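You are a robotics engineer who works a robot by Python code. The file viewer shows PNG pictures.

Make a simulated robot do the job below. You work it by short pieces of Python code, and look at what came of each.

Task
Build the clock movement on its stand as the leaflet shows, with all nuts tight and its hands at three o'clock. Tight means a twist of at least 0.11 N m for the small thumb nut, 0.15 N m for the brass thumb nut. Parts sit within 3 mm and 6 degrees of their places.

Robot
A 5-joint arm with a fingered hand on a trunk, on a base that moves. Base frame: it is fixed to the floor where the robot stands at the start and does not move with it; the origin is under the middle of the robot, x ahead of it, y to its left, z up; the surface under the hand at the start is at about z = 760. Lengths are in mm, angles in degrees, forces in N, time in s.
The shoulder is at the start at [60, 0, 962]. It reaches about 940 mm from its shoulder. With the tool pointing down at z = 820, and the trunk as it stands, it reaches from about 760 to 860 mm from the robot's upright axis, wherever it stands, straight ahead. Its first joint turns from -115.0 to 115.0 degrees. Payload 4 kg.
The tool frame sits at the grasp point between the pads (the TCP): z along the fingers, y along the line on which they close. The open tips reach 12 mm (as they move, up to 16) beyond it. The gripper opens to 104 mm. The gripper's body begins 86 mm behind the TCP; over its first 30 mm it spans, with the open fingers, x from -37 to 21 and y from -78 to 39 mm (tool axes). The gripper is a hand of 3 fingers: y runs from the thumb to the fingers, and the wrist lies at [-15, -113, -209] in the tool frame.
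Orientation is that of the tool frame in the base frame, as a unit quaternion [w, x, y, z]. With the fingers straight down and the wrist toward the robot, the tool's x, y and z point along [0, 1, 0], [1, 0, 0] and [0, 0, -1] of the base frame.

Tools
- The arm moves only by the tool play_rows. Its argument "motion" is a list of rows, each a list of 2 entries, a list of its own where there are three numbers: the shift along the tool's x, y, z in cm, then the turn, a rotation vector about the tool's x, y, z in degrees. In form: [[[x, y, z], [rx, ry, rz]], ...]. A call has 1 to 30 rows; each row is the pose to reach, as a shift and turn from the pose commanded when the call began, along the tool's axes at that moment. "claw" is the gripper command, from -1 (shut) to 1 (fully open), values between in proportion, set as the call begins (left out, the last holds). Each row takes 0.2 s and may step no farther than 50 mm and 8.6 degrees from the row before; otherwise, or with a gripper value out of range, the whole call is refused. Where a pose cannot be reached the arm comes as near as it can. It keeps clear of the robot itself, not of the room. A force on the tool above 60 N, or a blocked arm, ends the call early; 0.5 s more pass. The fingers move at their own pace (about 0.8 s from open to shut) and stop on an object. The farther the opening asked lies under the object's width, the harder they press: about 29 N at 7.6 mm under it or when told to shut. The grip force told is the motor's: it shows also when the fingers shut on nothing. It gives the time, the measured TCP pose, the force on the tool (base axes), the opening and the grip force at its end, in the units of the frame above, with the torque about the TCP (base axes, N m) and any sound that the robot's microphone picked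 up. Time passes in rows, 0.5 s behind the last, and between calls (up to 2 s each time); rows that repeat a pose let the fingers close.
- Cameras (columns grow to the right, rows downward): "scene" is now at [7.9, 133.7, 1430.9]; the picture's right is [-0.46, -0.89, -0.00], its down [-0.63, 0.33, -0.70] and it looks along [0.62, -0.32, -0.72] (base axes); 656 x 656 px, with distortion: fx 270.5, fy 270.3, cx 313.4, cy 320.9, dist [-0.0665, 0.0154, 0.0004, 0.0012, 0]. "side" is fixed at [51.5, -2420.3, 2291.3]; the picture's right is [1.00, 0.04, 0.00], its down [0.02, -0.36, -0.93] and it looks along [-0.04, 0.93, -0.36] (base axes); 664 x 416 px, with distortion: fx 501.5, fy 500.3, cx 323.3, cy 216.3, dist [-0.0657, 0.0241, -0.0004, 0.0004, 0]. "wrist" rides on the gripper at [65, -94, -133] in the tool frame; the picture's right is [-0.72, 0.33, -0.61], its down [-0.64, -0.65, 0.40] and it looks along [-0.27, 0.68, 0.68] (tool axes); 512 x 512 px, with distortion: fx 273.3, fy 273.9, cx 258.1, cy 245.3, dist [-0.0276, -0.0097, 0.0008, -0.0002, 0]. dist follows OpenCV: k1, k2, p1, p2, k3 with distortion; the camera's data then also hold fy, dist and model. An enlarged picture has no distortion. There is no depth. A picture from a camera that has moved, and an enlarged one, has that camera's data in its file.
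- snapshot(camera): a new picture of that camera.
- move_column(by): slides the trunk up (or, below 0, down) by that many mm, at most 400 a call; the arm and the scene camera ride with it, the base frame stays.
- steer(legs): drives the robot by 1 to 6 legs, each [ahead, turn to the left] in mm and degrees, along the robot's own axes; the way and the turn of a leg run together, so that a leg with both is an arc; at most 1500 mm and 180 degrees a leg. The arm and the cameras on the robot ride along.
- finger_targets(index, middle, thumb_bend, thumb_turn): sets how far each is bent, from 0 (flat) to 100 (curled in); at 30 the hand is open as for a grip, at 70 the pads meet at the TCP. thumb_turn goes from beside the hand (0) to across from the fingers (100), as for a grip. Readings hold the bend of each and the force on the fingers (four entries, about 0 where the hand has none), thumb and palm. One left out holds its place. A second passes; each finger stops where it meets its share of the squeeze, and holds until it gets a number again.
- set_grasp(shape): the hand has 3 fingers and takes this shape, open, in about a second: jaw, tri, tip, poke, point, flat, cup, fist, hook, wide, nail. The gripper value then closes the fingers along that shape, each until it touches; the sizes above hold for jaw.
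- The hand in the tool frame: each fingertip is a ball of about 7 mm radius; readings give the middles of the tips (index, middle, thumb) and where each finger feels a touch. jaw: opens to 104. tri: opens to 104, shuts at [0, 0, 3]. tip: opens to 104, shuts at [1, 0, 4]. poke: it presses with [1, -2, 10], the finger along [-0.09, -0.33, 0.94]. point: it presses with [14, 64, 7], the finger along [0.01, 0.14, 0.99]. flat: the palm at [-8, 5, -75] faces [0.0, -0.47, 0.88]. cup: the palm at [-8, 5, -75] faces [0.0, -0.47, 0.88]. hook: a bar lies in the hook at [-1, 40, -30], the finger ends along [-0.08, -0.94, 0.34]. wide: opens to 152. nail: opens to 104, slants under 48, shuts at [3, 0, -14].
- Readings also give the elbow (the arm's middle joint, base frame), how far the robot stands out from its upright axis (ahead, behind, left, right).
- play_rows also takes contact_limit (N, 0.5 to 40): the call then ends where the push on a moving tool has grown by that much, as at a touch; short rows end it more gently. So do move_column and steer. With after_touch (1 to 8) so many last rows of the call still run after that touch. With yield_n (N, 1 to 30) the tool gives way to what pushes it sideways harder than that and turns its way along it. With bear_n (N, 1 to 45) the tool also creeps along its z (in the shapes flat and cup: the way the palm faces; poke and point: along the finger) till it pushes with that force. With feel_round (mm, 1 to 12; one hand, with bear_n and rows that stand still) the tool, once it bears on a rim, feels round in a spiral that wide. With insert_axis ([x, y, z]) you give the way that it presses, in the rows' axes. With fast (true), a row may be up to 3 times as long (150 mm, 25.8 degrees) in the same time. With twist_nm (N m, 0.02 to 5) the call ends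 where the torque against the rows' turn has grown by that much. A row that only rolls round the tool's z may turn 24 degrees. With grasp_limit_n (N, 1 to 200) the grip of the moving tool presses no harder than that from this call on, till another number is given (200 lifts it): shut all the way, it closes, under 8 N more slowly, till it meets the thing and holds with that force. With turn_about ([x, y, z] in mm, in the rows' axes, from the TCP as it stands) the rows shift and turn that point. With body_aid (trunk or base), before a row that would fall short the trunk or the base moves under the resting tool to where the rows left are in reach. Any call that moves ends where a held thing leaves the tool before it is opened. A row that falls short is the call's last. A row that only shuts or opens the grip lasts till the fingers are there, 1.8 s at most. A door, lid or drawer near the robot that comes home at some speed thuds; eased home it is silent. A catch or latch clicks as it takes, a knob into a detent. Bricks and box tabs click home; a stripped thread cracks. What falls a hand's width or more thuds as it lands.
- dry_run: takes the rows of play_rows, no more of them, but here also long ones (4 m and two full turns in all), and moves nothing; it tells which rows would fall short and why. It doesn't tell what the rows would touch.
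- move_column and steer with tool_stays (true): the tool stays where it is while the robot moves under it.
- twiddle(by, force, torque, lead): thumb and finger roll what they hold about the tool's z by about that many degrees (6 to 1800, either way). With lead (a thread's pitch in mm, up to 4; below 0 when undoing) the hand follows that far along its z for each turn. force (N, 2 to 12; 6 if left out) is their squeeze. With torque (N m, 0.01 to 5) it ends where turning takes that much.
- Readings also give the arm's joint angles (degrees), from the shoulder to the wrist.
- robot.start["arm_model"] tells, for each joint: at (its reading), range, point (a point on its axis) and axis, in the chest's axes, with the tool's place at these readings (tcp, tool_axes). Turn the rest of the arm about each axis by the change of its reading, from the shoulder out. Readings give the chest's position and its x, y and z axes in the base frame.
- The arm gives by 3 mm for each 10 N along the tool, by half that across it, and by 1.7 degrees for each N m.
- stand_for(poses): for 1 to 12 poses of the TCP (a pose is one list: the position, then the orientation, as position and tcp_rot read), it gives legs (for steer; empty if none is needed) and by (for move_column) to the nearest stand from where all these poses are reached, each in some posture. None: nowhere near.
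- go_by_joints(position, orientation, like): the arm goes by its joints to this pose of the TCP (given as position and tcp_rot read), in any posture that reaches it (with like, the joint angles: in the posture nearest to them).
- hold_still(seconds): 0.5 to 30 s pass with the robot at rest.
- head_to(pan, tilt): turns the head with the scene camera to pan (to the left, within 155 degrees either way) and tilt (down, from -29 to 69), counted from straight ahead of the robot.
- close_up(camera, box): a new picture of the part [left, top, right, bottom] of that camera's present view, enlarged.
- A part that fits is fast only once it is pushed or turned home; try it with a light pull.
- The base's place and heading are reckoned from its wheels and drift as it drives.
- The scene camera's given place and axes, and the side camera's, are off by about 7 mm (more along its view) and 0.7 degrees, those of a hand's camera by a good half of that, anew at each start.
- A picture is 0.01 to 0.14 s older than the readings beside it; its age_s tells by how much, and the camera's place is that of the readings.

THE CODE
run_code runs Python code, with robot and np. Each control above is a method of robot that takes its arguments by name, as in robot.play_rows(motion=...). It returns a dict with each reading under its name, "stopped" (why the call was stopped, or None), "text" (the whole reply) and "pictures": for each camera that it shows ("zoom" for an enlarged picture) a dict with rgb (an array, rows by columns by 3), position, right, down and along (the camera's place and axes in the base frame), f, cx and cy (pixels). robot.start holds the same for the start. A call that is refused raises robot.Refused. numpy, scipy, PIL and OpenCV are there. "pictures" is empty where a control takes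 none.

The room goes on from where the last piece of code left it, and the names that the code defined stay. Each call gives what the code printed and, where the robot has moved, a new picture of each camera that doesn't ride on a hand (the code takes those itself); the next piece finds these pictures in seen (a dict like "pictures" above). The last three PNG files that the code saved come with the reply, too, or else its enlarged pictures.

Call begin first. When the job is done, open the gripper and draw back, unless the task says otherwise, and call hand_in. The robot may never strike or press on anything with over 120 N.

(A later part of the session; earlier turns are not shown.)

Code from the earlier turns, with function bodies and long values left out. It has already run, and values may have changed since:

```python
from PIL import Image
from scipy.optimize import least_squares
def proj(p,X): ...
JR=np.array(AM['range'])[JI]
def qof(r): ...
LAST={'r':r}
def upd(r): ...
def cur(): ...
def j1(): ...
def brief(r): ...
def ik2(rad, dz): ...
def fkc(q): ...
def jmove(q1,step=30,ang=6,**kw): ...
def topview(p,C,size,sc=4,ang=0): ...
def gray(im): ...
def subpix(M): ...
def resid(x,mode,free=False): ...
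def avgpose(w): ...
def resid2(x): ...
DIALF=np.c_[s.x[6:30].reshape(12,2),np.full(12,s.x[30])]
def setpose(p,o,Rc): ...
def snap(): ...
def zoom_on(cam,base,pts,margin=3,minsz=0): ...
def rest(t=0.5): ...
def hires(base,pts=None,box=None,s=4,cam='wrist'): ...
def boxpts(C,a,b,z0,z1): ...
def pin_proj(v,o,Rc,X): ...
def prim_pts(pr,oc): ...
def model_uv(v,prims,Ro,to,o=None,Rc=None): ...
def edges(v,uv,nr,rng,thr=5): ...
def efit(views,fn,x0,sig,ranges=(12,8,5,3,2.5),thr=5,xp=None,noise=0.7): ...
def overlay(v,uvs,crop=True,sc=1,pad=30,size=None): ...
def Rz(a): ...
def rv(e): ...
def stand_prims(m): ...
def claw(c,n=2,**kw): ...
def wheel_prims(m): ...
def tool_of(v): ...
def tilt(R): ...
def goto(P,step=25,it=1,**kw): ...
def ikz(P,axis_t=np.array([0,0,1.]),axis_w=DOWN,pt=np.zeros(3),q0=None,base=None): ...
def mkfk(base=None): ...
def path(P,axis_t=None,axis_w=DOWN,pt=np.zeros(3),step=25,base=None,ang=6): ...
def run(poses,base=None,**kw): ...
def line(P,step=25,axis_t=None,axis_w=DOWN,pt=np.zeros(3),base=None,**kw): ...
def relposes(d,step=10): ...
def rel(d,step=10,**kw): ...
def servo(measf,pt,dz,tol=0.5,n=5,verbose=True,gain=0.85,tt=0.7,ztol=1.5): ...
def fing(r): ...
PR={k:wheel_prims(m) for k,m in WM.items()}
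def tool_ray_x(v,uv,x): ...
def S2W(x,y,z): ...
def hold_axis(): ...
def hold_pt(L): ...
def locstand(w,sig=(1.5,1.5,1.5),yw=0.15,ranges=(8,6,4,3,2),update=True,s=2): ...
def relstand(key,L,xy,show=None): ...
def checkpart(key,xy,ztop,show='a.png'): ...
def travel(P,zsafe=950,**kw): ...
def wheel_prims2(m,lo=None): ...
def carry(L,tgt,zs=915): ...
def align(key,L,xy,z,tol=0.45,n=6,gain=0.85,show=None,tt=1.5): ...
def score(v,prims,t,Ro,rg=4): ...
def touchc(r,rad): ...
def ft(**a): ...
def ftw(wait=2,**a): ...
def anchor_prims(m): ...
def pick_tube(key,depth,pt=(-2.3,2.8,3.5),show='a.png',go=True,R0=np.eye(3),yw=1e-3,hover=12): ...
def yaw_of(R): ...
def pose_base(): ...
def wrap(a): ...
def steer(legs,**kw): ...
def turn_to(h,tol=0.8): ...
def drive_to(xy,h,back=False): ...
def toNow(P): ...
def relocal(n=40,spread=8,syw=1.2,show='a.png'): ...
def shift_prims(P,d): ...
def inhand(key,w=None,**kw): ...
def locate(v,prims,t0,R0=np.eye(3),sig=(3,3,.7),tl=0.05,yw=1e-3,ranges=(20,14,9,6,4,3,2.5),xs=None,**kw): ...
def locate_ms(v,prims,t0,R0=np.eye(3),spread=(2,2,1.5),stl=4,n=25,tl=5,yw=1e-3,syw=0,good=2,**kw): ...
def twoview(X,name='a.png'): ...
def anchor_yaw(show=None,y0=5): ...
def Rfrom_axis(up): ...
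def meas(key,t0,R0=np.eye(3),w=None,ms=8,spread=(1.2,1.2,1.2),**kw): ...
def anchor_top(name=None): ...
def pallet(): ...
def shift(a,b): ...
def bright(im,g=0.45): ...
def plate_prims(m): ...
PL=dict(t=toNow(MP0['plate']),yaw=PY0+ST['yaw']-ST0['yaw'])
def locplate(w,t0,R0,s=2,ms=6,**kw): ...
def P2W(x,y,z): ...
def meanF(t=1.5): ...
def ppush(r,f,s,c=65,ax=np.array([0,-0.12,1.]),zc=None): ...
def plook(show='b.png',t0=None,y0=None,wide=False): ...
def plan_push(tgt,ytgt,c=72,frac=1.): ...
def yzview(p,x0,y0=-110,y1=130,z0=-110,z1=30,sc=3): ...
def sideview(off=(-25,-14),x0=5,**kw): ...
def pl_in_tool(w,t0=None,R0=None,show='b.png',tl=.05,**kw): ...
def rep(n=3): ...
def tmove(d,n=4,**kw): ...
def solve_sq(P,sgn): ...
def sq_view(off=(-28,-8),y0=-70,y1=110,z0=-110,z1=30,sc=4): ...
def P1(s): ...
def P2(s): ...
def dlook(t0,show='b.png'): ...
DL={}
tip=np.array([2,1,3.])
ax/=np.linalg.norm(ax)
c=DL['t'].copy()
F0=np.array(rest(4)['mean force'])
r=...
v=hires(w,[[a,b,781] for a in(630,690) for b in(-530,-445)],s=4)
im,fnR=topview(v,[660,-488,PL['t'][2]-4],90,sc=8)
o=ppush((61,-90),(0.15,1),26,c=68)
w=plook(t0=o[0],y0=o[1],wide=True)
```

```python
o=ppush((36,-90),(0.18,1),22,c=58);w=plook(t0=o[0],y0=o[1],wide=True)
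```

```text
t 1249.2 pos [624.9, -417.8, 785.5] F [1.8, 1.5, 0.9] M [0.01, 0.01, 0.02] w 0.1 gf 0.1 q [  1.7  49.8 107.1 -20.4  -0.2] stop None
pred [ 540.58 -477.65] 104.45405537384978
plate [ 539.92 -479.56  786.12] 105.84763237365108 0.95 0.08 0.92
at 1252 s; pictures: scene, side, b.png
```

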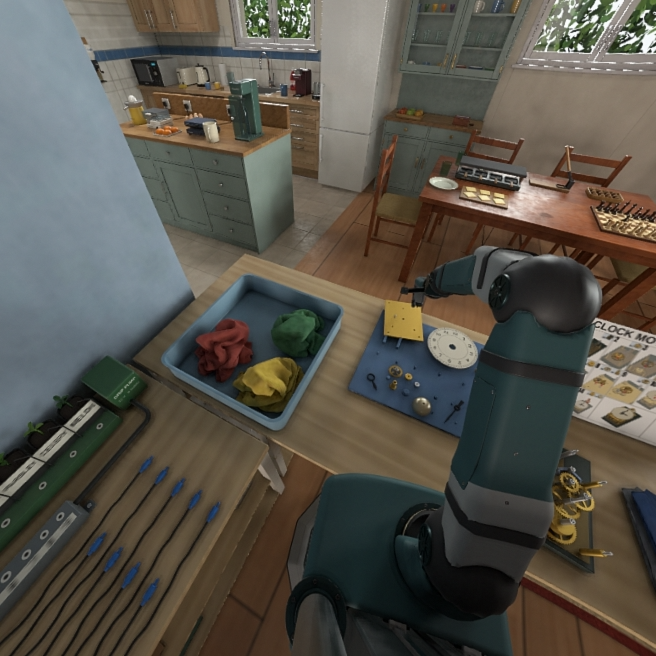

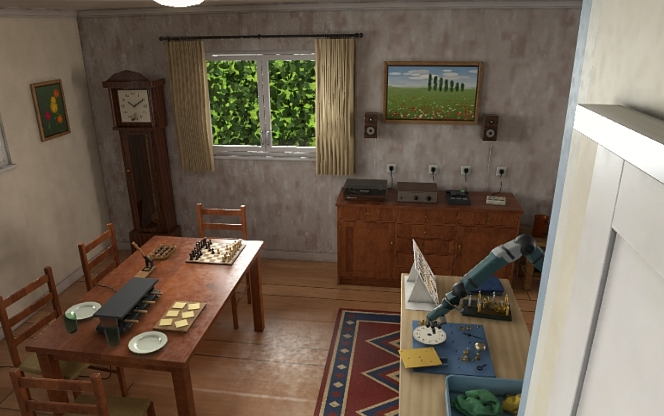

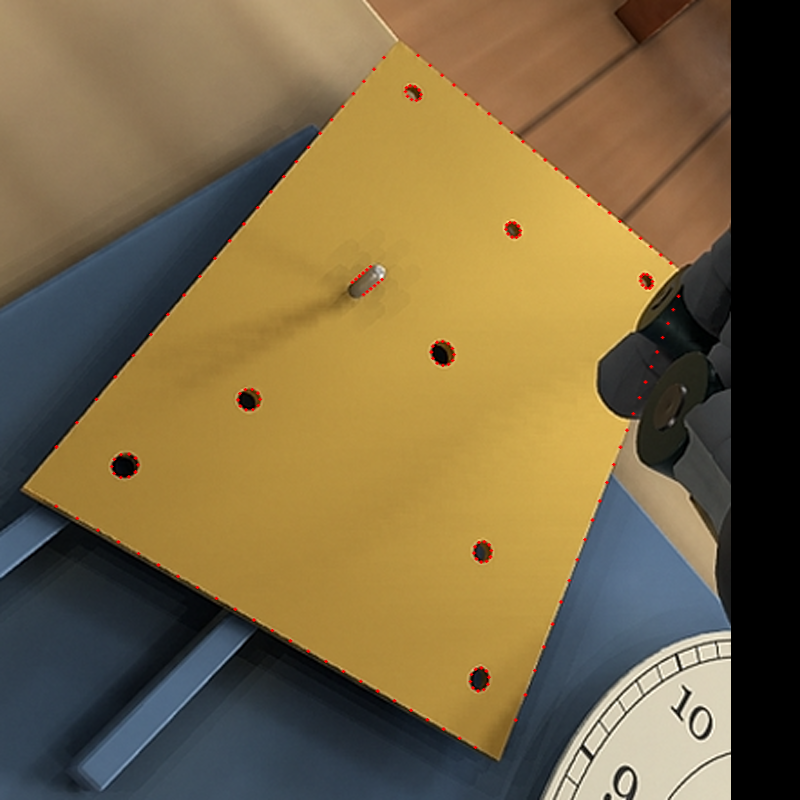

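```python
KROLL=-170.5
GAM=np.radians(11);UT=np.array([0,np.sin(GAM),np.cos(GAM)])
def kq(P,pt,slope,q0=None,roll=None,ut=None):
    roll=KROLL if roll is None else roll;ut=UT if ut is None else ut
    q0=qof(LAST['r']) if q0 is None else q0
    def f(x):
        p,R=fkc(np.r_[x,roll]);return np.r_[p+R@pt-P,(np.degrees(np.arcsin(-(R@ut)[2]))-slope)*3]
    s=least_squares(f,q0[:4]);q=np.r_[s.x,roll]
    assert np.abs(s.fun).max()<.3 and (q>JR[:,0]+.5).all() and (q<JR[:,1]-.5).all(),(q,s.fun)
    return q
def kstate(pt,ut=None):
    p,R=cur();u=R@(UT if ut is None else ut);return p+R@pt,np.degrees(np.arcsin(-u[2])),np.degrees(np.arctan2(u[1],u[0]))%360
def kline(P,pt,slope=None,step=10,ang=4,ut=None,**kw):
    P0,s0,_=kstate(pt,ut);slope=s0 if slope is None else slope;P=np.array(P,float)
    n=max(1,int(np.ceil(max(np.linalg.norm(P-P0)/step,abs(slope-s0)/ang))));q=qof(LAST['r']);poses=[]
    for i in range(n):
        s=(i+1)/n;q=kq(P0+(P-P0)*s,pt,s0+(slope-s0)*s,q,roll=kw.get('_roll'),ut=ut);poses.append(fkc(q))
    kw.pop('_roll',None)
    return run(poses,**kw)
line([660,-420,1000])
upd(robot.set_grasp(shape='jaw'));claw(1,n=1,grasp_limit_n=200)
upd(robot.finger_targets(index=33,middle=31,thumb_bend=30,thumb_turn=100));r=upd(robot.hold_still(seconds=1));print(r['fingertips'])
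KT=np.array([-2.4,55.7,3.7])
q=kq(np.array([640,-430,900.]),KT,25,q0=np.array([-2,50,110,-30,KROLL]));print(q)
qs=[qof(LAST['r'])+(q-qof(LAST['r']))*s for s in np.linspace(0,1,9)];print([fkc(a)[0].round(0).tolist() for a in qs])
jmove(q);brief(LAST['r']);print(kstate(KT),LAST['r']['fingertips'])
w=snap();Image.fromarray(w['rgb']).resize((1024,1024),Image.LANCZOS).save('b.png')
def sidez(P,off=(-27,-9),hw=48,name='a.png'):
    sd=robot.snapshot(camera='side')['pictures']['side'];u=proj(sd,P)+off;hh=int(hw*416/664)
    x0=int(u[0]-hw);y0=min(int(u[1]-hh),416-2*hh)
    z=dict(robot.close_up(camera='side',box=[x0,y0,x0+2*hw,y0+2*hh])['pictures']['zoom'])
    if name: Image.fromarray(z['rgb']).resize((1328,832),Image.LANCZOS).save(name)
    return z
z=sidez([660,-440,860],hw=60)
```

```text
[[6.0, 55.5, 3.4], [-10.8, 57.8, 3.5], [0.1, -58.6, 1.2]]
[  -2.4    26.7   119.08   -5.56 -170.5 ]
[[659.0, -420.0, 998.0], [661.0, -409.0, 985.0], [659.0, -400.0, 975.0], [654.0, -392.0, 968.0], [647.0, -389.0, 964.0], [639.0, -390.0, 961.0], [632.0, -397.0, 960.0], [629.0, -408.0, 958.0], [629.0, -423.0, 954.0]]
t 1264.2 pos [628.6, -420.0, 956.1] F [-0.1, -0.8, -0.4] M [0.0, -0.01, 0.04] w 99.4 gf 0.0 q [  -2.1   26.4  118.8   -4.1 -170.6] stop None
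(array([ 639.87, -426.55,  901.77]), np.float64(25.364732059273003), np.float64(189.8768645501318)) [[6.0, 55.5, 3.4], [-10.8, 57.8, 3.5], [0.1, -58.6, 1.2]]
at 1264 s; pictures: scene, side, b.png, a.png
```

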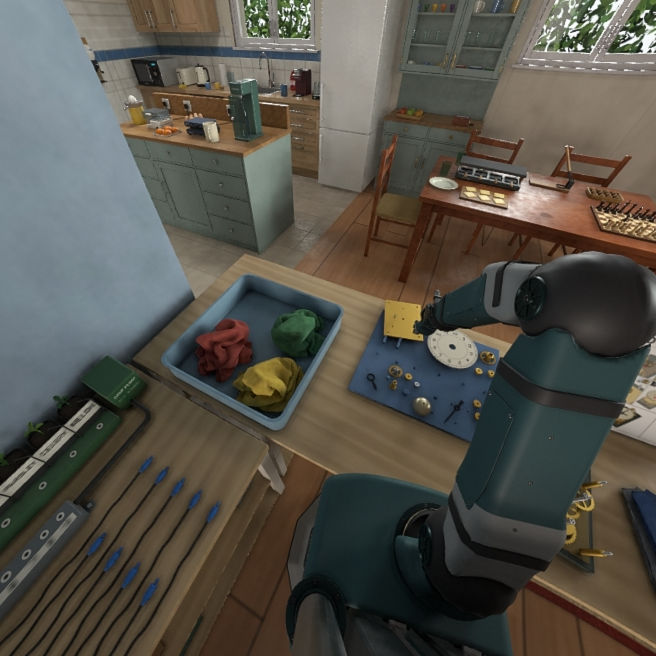

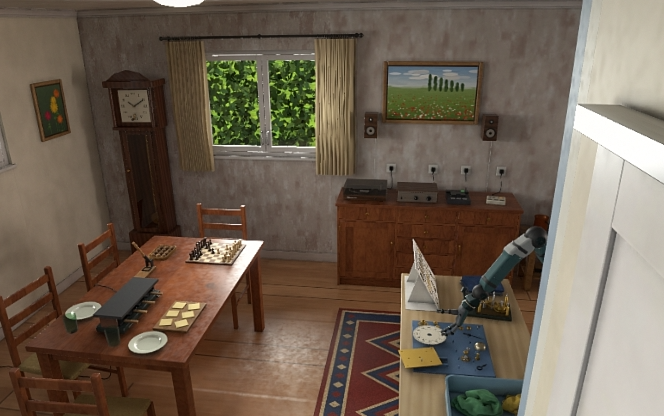

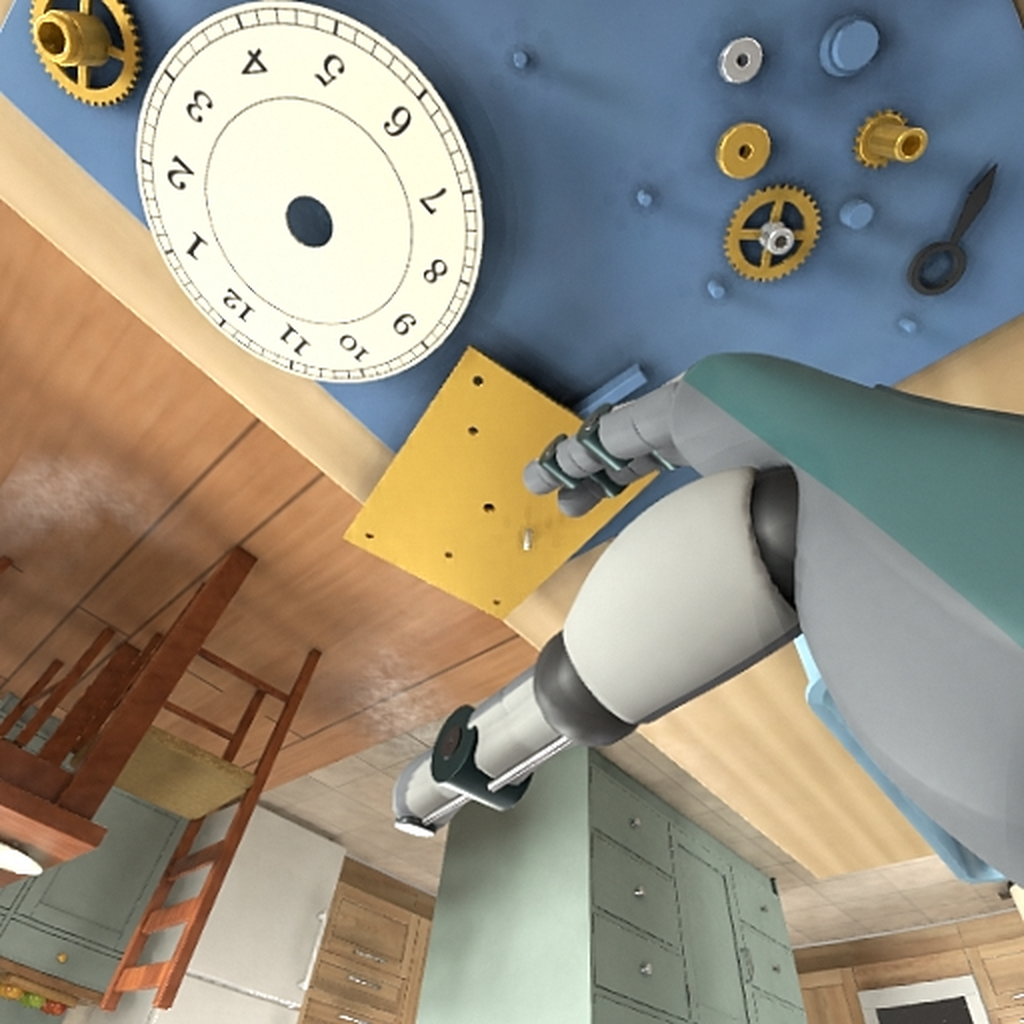

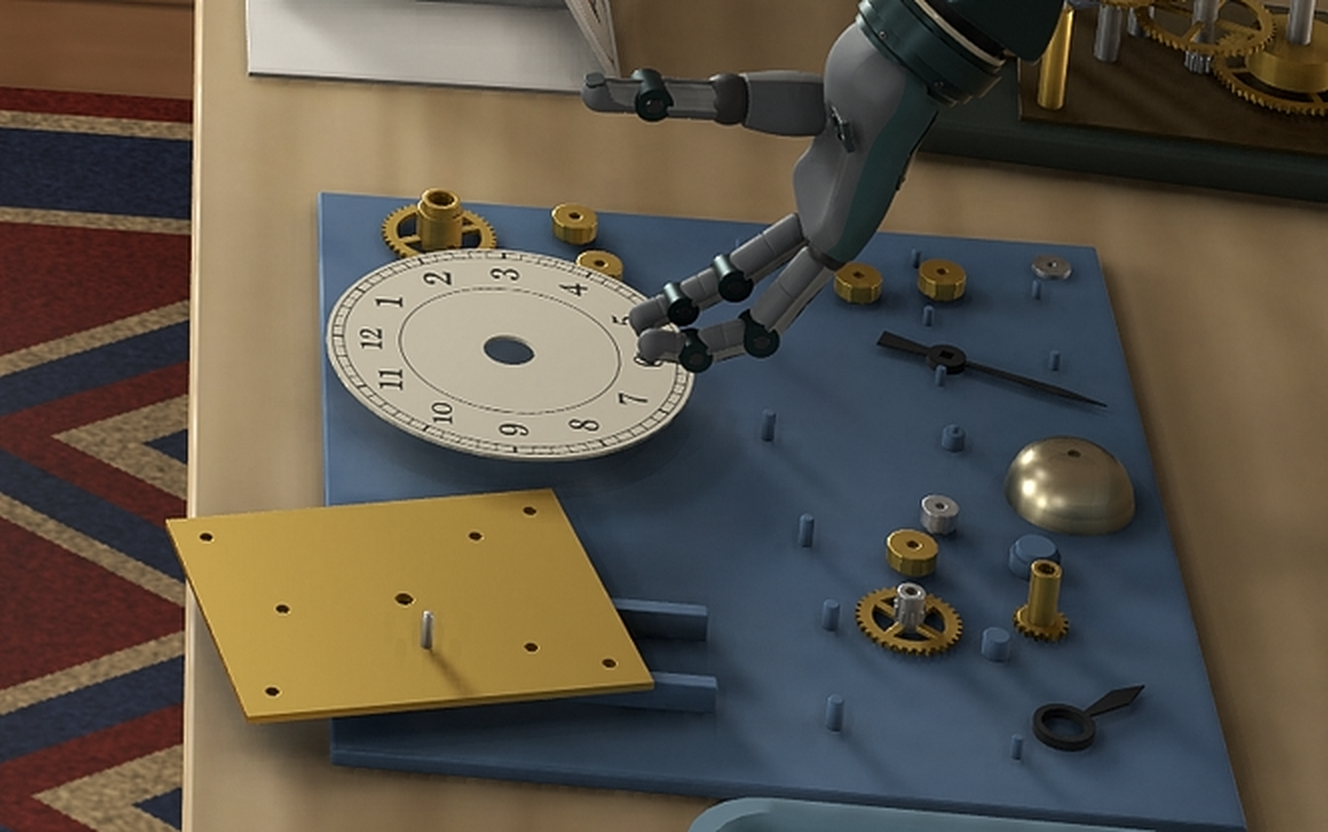

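```python
def fsph():
    T=np.array(LAST['r']['fingertips']);i,m=T[0],T[1]
    return [(i,7.3),(m,7.3),(i+[0,6.5,5],2.),(m+[0,2,7.5],2.),(i+[0,-2,-16.2],7),(np.array([8,47.5,-37]),7),(m+[0,7,-17],7),(m+[-7,7,-17],7),(m+[7,7,-17],7),(np.array([-11,60.5,-42]),7),(np.array([-3,60.5,-42]),7)]
def khmin(slope,P=np.array([600,-437,790.])):
    p,R=fkc(kq(P,KT,slope));hs=[(R@(c-KT))[2]-r for c,r in fsph()];return -min(hs),int(np.argmin(hs))
for s_ in (40,35,30,25,20,15,12,9,6,0): print(s_,khmin(s_))
UW=np.array([np.cos(np.radians(190)),np.sin(np.radians(190)),0])
KF=PL['t']+Rz(PL['yaw'])@[27.5,-41,0];KE=KF-UW*49.3;print(KF,KE)
S=KE-UW*13
kline([*S[:2],820],KT,35,step=15)
w=snap();t,Ro,tt,Rt=pl_in_tool(w,sig=(4,4,3),show='b.png');print(t-PL['t'],kstate(KT))
F0=np.array(rest(4)['mean force'])
kline([*S[:2],785],KT,35,step=8,contact_limit=2.5)
r=kline([*S[:2],770],KT,35,step=1.5,contact_limit=2);print(kstate(KT));fing(r)
z=sidez([620,-440,800],hw=42)
```

```text
40 (np.float64(10.327718879034514), 2)
35 (np.float64(10.30849735902302), 2)
30 (np.float64(10.225485920144235), 2)
25 (np.float64(11.454379155785649), 8)
20 (np.float64(13.055592251502421), 8)
15 (np.float64(14.610179821740605), 8)
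12 (np.float64(15.515633532686287), 8)
9 (np.float64(16.397577599694838), 8)
6 (np.float64(17.253600406919684), 8)
0 (np.float64(20.199571585177704), 10)
[ 571.85 -441.91  786.12] [ 620.4  -433.35  786.12]
plate [ 538.02 -477.62  785.53] yaw 105.76 n [-0. -0.  1.] 0.67 0.17 0.6
[-1.9   1.95 -0.59] (array([ 632.41, -432.3 ,  817.82]), np.float64(34.67418779245797), np.float64(189.42207186006414))
STOP: stopped in row 9: the force on the tool changed by as much as was asked; the commanded pose now lies on the row's line, as far along as the tool got
(array([ 630.83, -431.68,  777.84]), np.float64(35.16764761861163), np.float64(189.64750544139443))
  w 99.4 gf 0.5 ff [0.0, 1.1, 0.0, 0.0, 0.1, 0.1] tips [[6.0, 55.5, 3.4], [-10.8, 57.8, 3.5], [0.1, -58.6, 1.2]] F [0.7, -0.5, 0.7] M [-0.03, -0.01, -0.04] [('touch', [None, [-6.7, 64.8, 5.2], None])]
at 1274 s; pictures: scene, side, b.png, a.png
```

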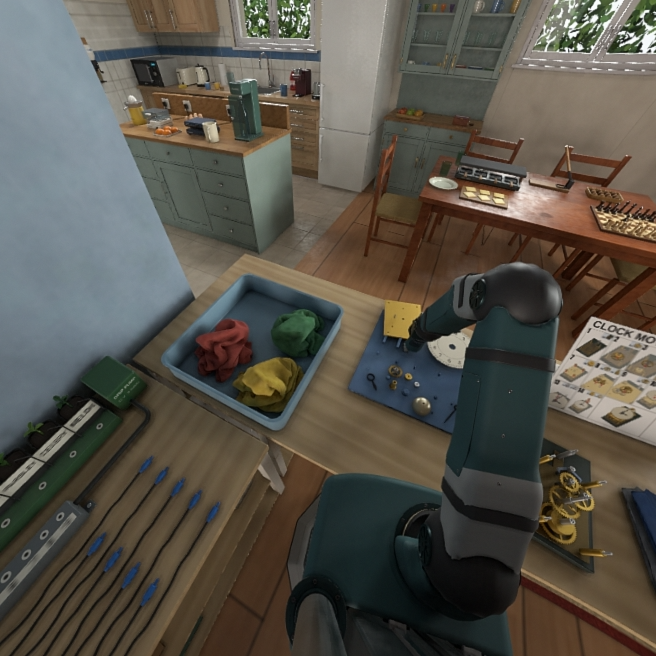

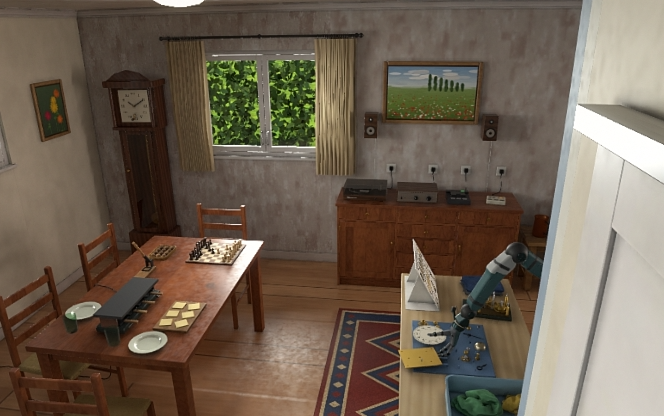

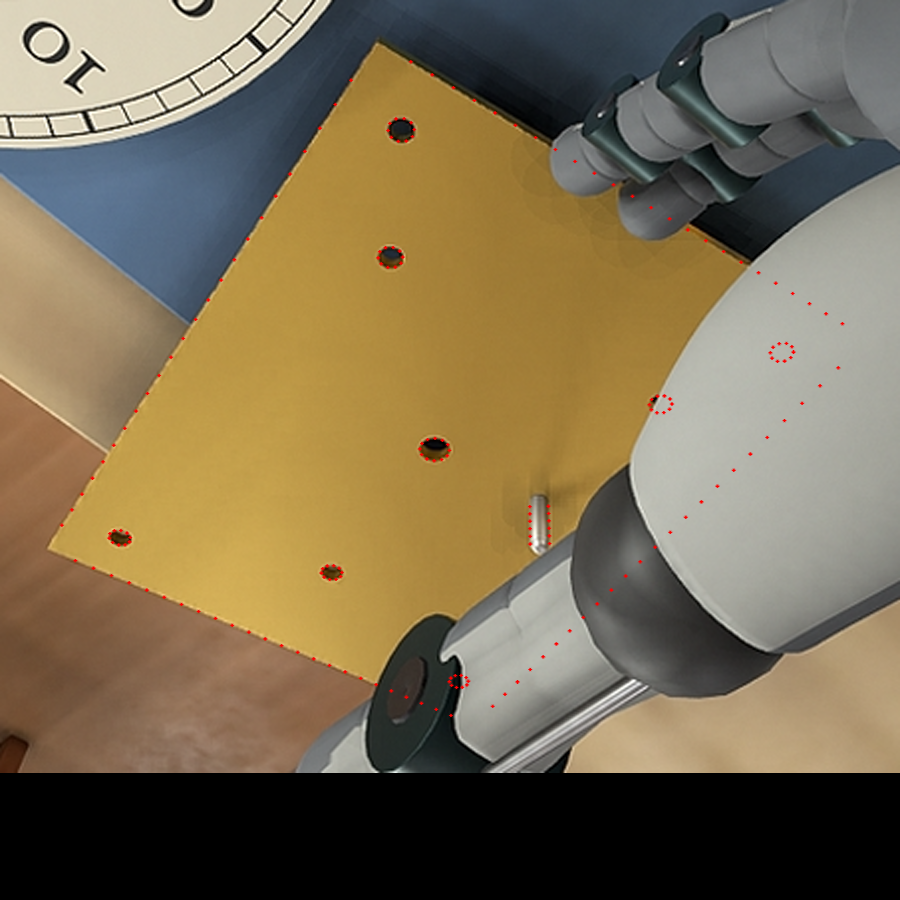

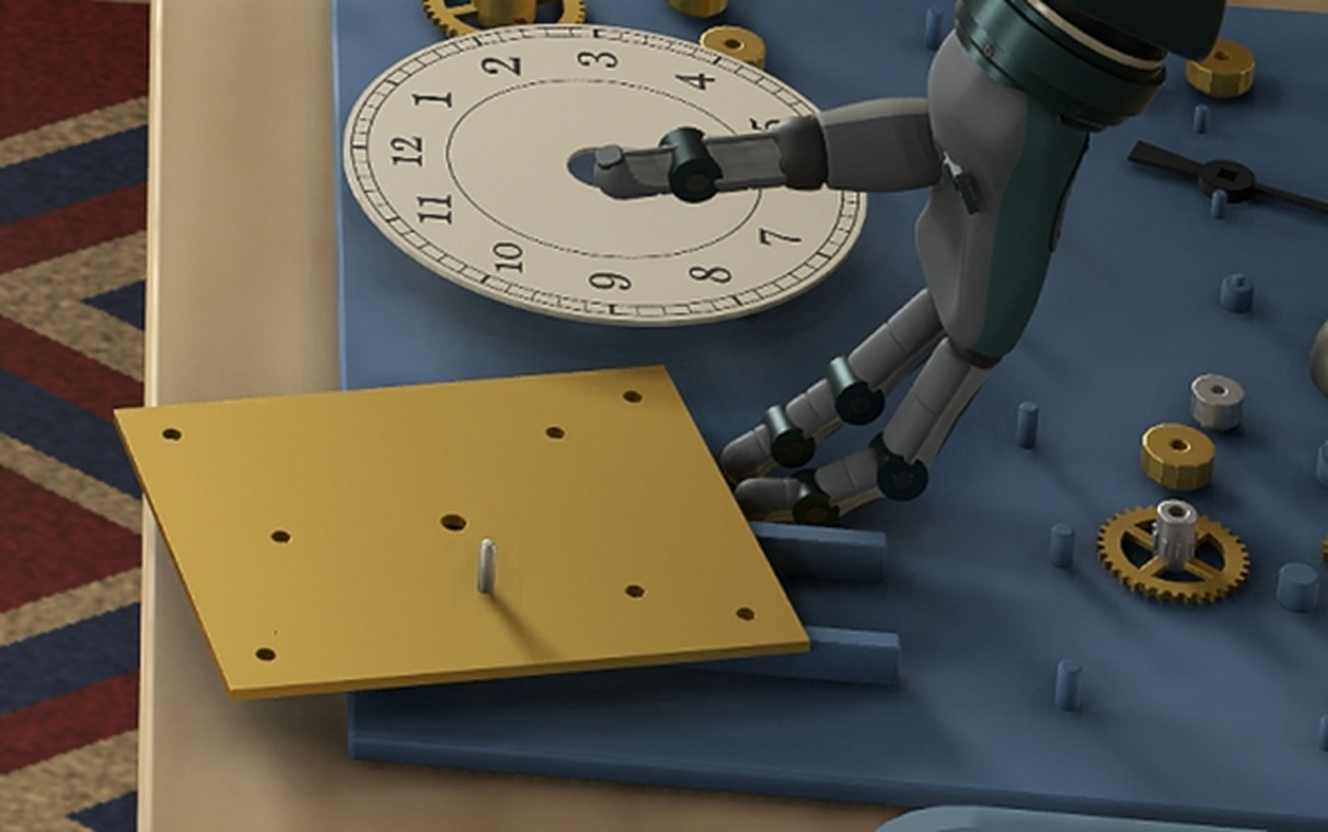

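```python
PL.update(t=t,yaw=yaw_of(Ro));KF=PL['t']+Rz(PL['yaw'])@[27.5,-41,0];KE=KF-UW*49.3;print(KF,KE)
ZK=778.3
S=KE-UW*12
kline([*S[:2],ZK+4],KT,35,step=3)
kline([*S[:2],ZK+4],KT,55,ang=4,contact_limit=3)
r=kline([*S[:2],ZK-3],KT,55,step=1,contact_limit=1.2);print(kstate(KT));fing(r)
z0=kstate(KT)[0][2]
rel([0,0,.7])
P0=kstate(KT)[0]
r=kline(P0+UW*9,KT,55,step=1,contact_limit=1.2);print(kstate(KT),(kstate(KT)[0]-KE)@UW);fing(r)
w=snap();t,Ro,tt,Rt=pl_in_tool(w,sig=(4,4,3),tl=3,show='b.png');print(tt+Rt@[27.5,-90,-4]-KT)
z=sidez([620,-440,800],hw=42)
```

```text
[ 570.01 -440.01  785.53] [ 618.56 -431.45  785.53]
STOP: stopped in row 7: the force on the tool changed by as much as was asked; the commanded pose now lies on the row's line, as far along as the tool got
(array([ 629.4 , -428.42,  777.38]), np.float64(54.56744421176745), np.float64(186.85925992946076))
  w 99.5 gf 0.9 ff [0.1, 1.2, 0.1, 0.1, 0.0, 0.1] tips [[6.0, 55.5, 3.4], [-10.8, 57.8, 3.5], [0.3, -60.1, 2.7]] F [-0.2, 0.3, 1.7] M [0.03, -0.08, 0.01] [('touch', [None, [-6.8, 60.7, 12.2], None])]
STOP: stopped in row 9: the force on the tool changed by as much as was asked; the commanded pose now lies on the row's line, as far along as the tool got
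(array([ 623.07, -432.3 ,  778.2 ]), np.float64(55.0766482879907), np.float64(187.43611262024677)) -4.291852578927427
  w 96.4 gf 0.0 ff [0.0, 0.0, 0.0, 0.0, 0.1, 0.0] tips [[5.8, 51.6, 5.2], [-10.8, 57.8, 3.5], [0.2, -59.1, 2.3]] F [-0.2, 0.1, -0.2] M [0.01, 0.0, -0.03] []
plate [ 537.71 -479.37  787.08] yaw 107.76 n [-0.03 -0.    1.  ] 0.33 0.11 0.32
[ 6.54 -9.55  0.19]
at 1281 s; pictures: scene, side, b.png, a.png
```

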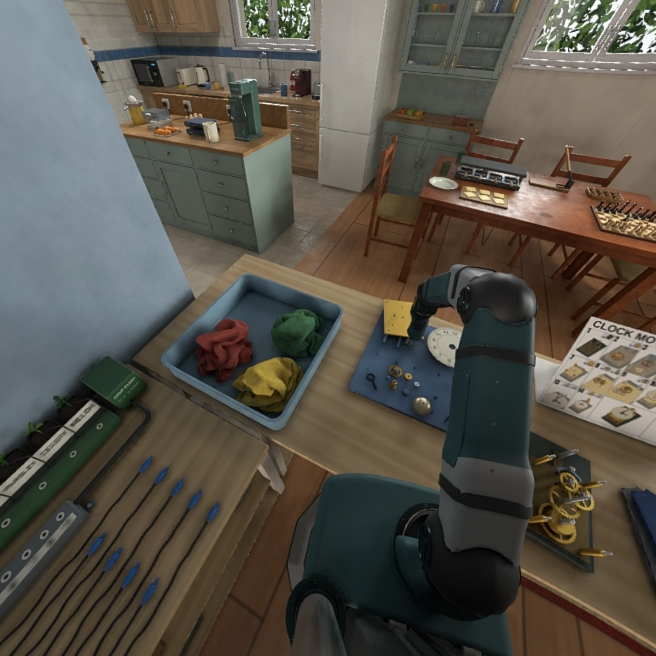

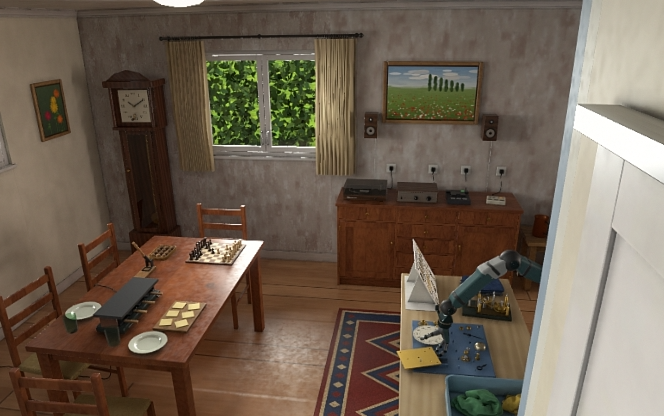

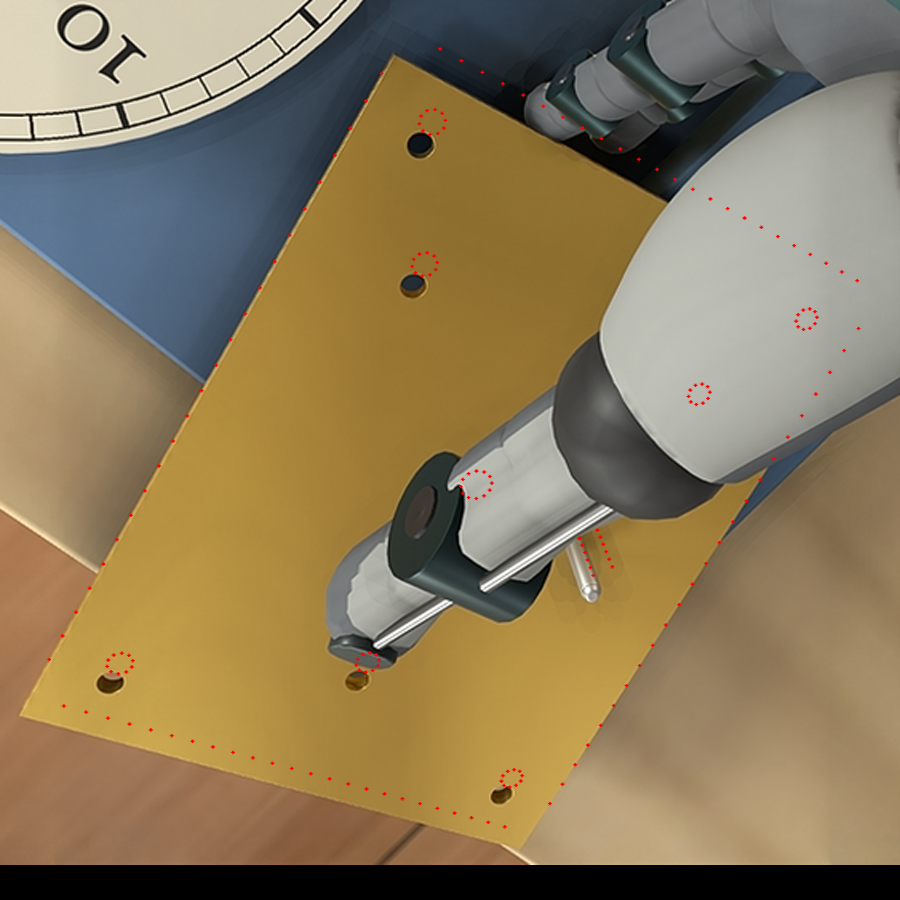

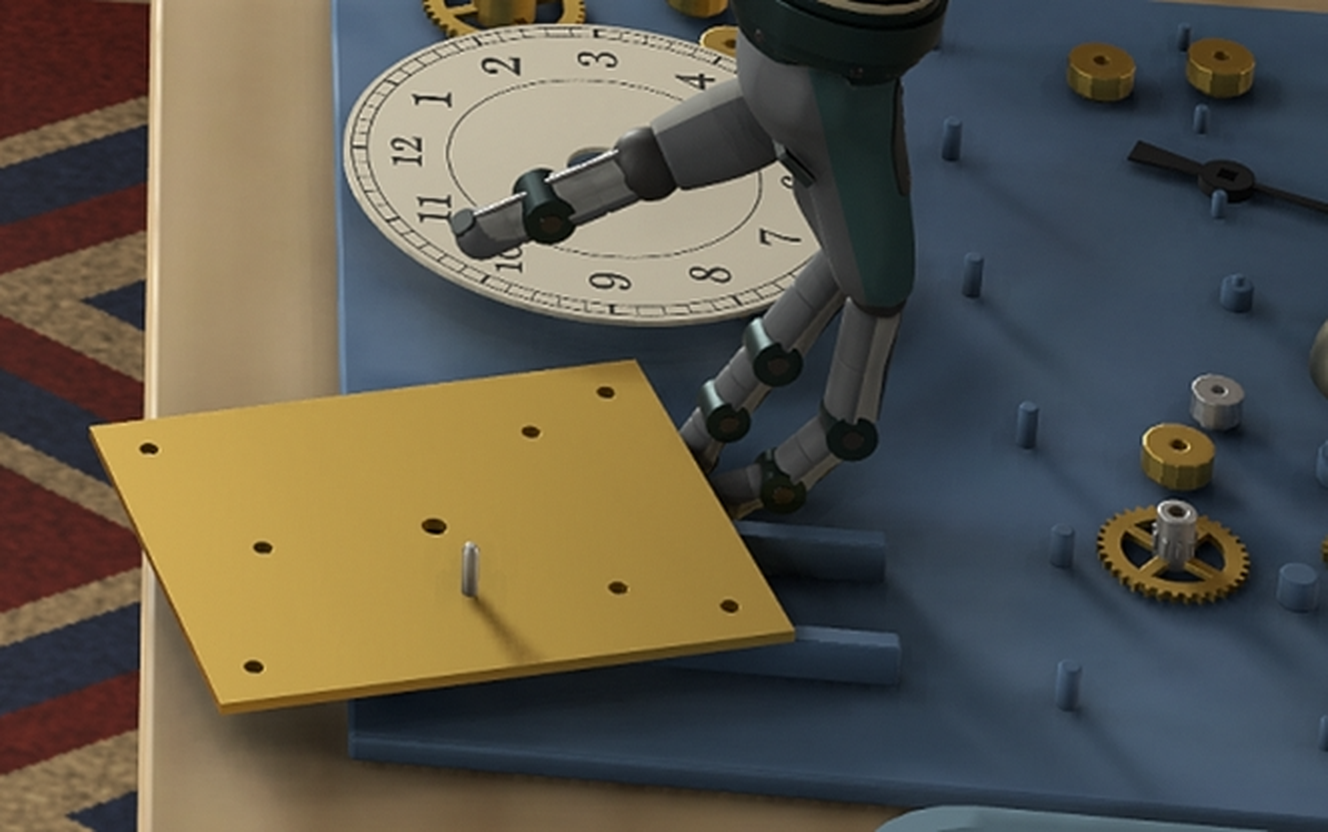

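```python
t,Ro,tt,Rt=pl_in_tool(w,t0=np.array([530.5,-479.5,785.5]),R0=Rz(108),sig=(6,6,3),tl=4,ms=30,syw=1.5,show='b.png');print(tt+Rt@[27.5,-90,-4]-KT)
r=rest(4);fing(r);print(np.array(r['mean force'])-F0)
```

```text
plate [ 532.22 -481.21  786.85] yaw 107.77 n [-0.03 -0.    1.  ] 0.71 0.15 0.68
[  5.25 -13.3    4.43]
  w 100.3 gf 0.0 ff [0.1, 0.0, 0.0, 0.0, 0.0, 0.0] tips [[5.7, 55.1, 3.7], [-10.8, 57.8, 3.5], [0.6, -60.1, 2.5]] F [1.0, 0.3, 0.3] M [0.01, 0.02, -0.02] []
[0.05 0.34 0.  ]
at 1285 s; pictures: scene, side, b.png
```

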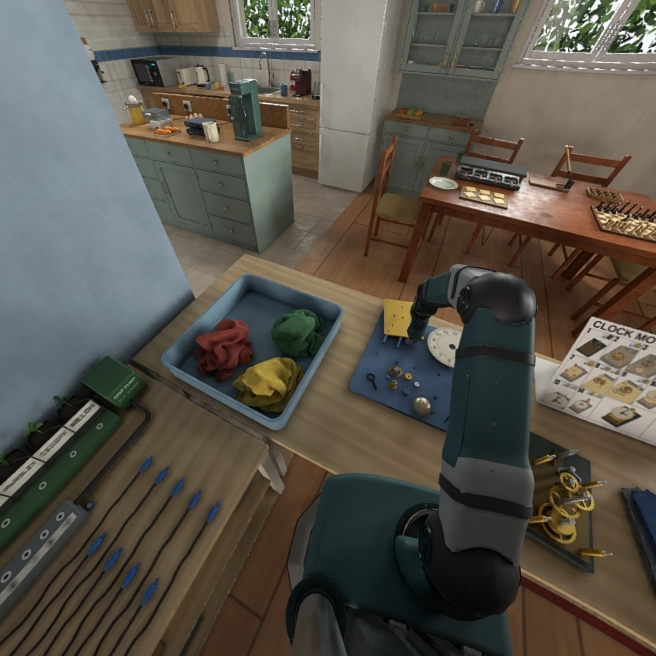

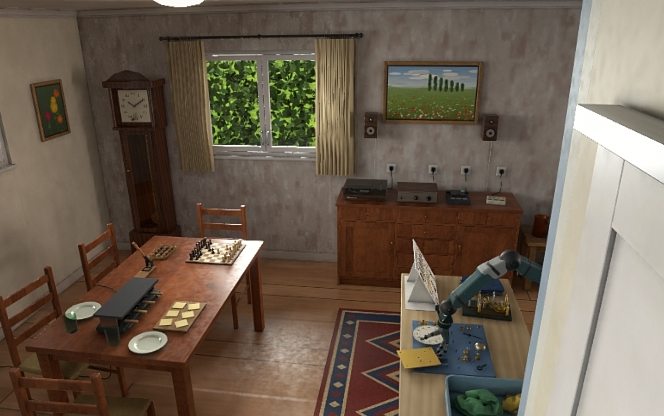

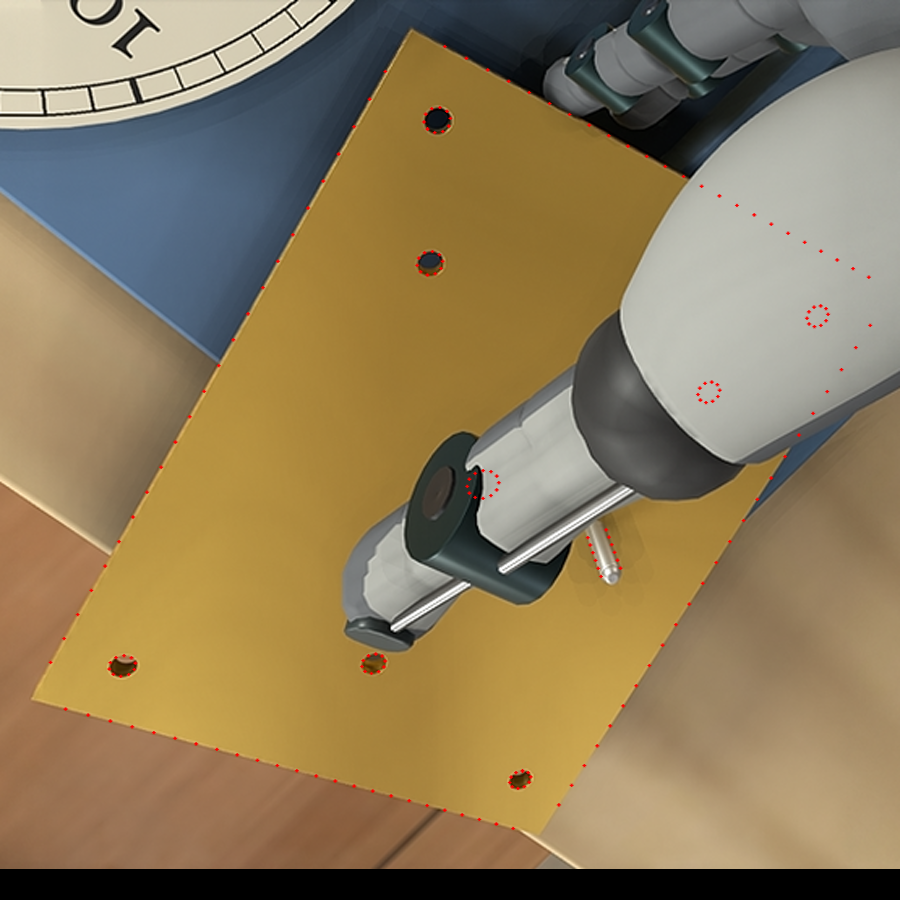

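```python
w=snap();t,Ro,tt,Rt=pl_in_tool(w,t0=np.array([532,-481,785.5]),R0=Rz(107.8),sig=(6,6,3),tl=4,ms=10,syw=1.5,show='b.png');print(tt+Rt@[27.5,-90,-4]-KT,kstate(KT))
PL.update(t=t,yaw=yaw_of(Ro))
z=sidez([620,-440,800],hw=42)
```

```text
plate [ 532.88 -480.86  786.09] yaw 107.82 n [-0. -0.  1.] 0.71 0.15 0.68
[  5.75 -11.37   5.85] (array([ 623.4 , -432.33,  778.01]), np.float64(55.25853922508641), np.float64(187.48825675659012))
at 1285 s; pictures: b.png, a.png
```

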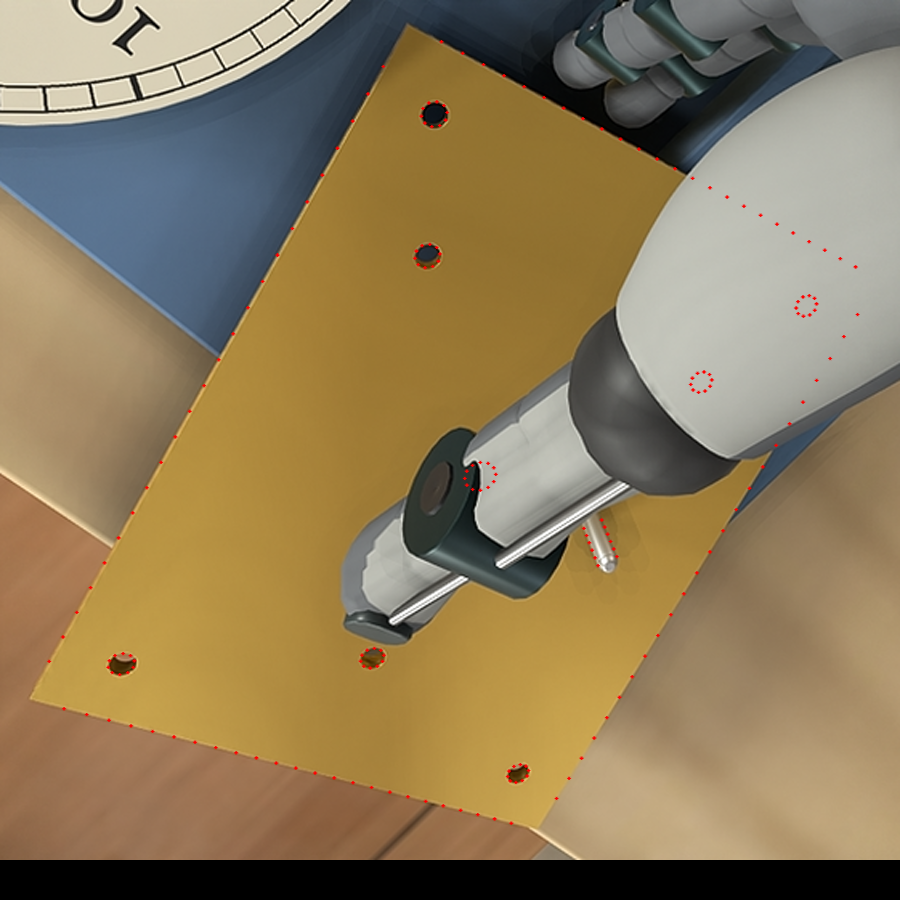

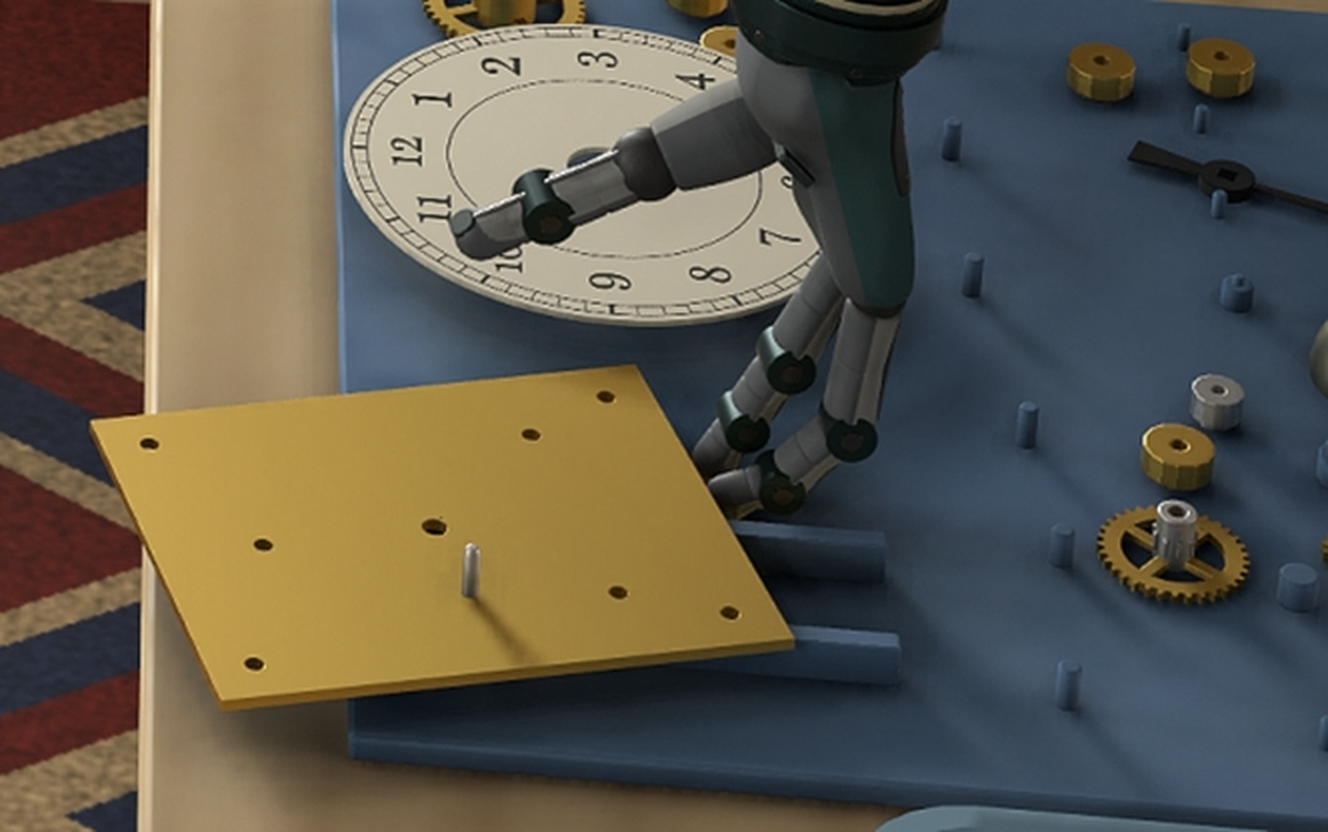

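```python
PT=dict(t=t,R=Ro)
def kmeas(show='b.png',ms=8,side=None,quiet=False):
    w=snap();t,Ro,info,v=locplate(w,PT['t'],PT['R'],ms=ms,good=.55,tl=5,stl=1.5,syw=1.5,spread=(3,3,2),sig=(6,6,5),yw=4);p,R=tool_of(v)
    if show: Image.fromarray(overlay(v,info['uv'],size=800)).save(show)
    PT.update(t=t,R=Ro,tt=R.T@(t-p),Rt=R.T@Ro,v=v);T=np.array(LAST['r']['fingertips'])
    B=(T-PT['tt'])@PT['Rt'];PT['B']=B
    print('plate',t.round(1),'yaw %.1f'%yaw_of(Ro),'tilt(x,y) deg',np.degrees(np.arcsin(Ro[:2,2])).round(1),'fit',info['inl'],info['score'],'| tips in plate',B.round(1).tolist(),'| tool',[np.round(a,1) for a in kstate(KT)])
    if side is not None: sidez(side,hw=42)
    return B
B=kmeas(show=None)
gap=min(-90-b[1]-np.sqrt(max(6.5**2-(b[2]+4)**2,0)) for b in B[:2]);print('gap',gap)
P0=kstate(KT)[0];kline(P0+UW*(gap-0.5)+[0,0,.3],KT,55,step=.7);r=rest(2);fing(r)
B=kmeas(side=[620,-440,800])
```

```text
plate [ 532.9 -480.8  786.2] yaw 107.8 tilt(x,y) deg [-0.2 -0.1] fit 0.72 0.68 | tips in plate [[27.2, -101.9, -7.9], [10.6, -100.3, -9.3], [41.1, -23.9, 75.9]] | tool [array([ 623.4, -432.3,  778. ]), np.float64(55.3), np.float64(187.5)]
gap 6.543365057259909
  w 100.3 gf 0.4 ff [0.0, 0.3, 0.0, 0.1, 0.1, 0.0] tips [[5.7, 55.1, 3.7], [-10.8, 57.8, 3.5], [0.6, -60.1, 2.5]] F [-0.1, -1.0, -0.1] M [-0.01, 0.0, 0.03] []
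plate [ 532.9 -480.6  786.5] yaw 107.7 tilt(x,y) deg [-0.1 -0.1] fit 0.69 0.66 | tips in plate [[29.2, -97.4, -6.6], [12.6, -95.7, -8.0], [43.8, -19.5, 77.2]] | tool [array([ 618.3, -431.5,  779.2]), np.float64(55.1), np.float64(186.7)]
at 1289 s; pictures: scene, side, b.png, a.png
```

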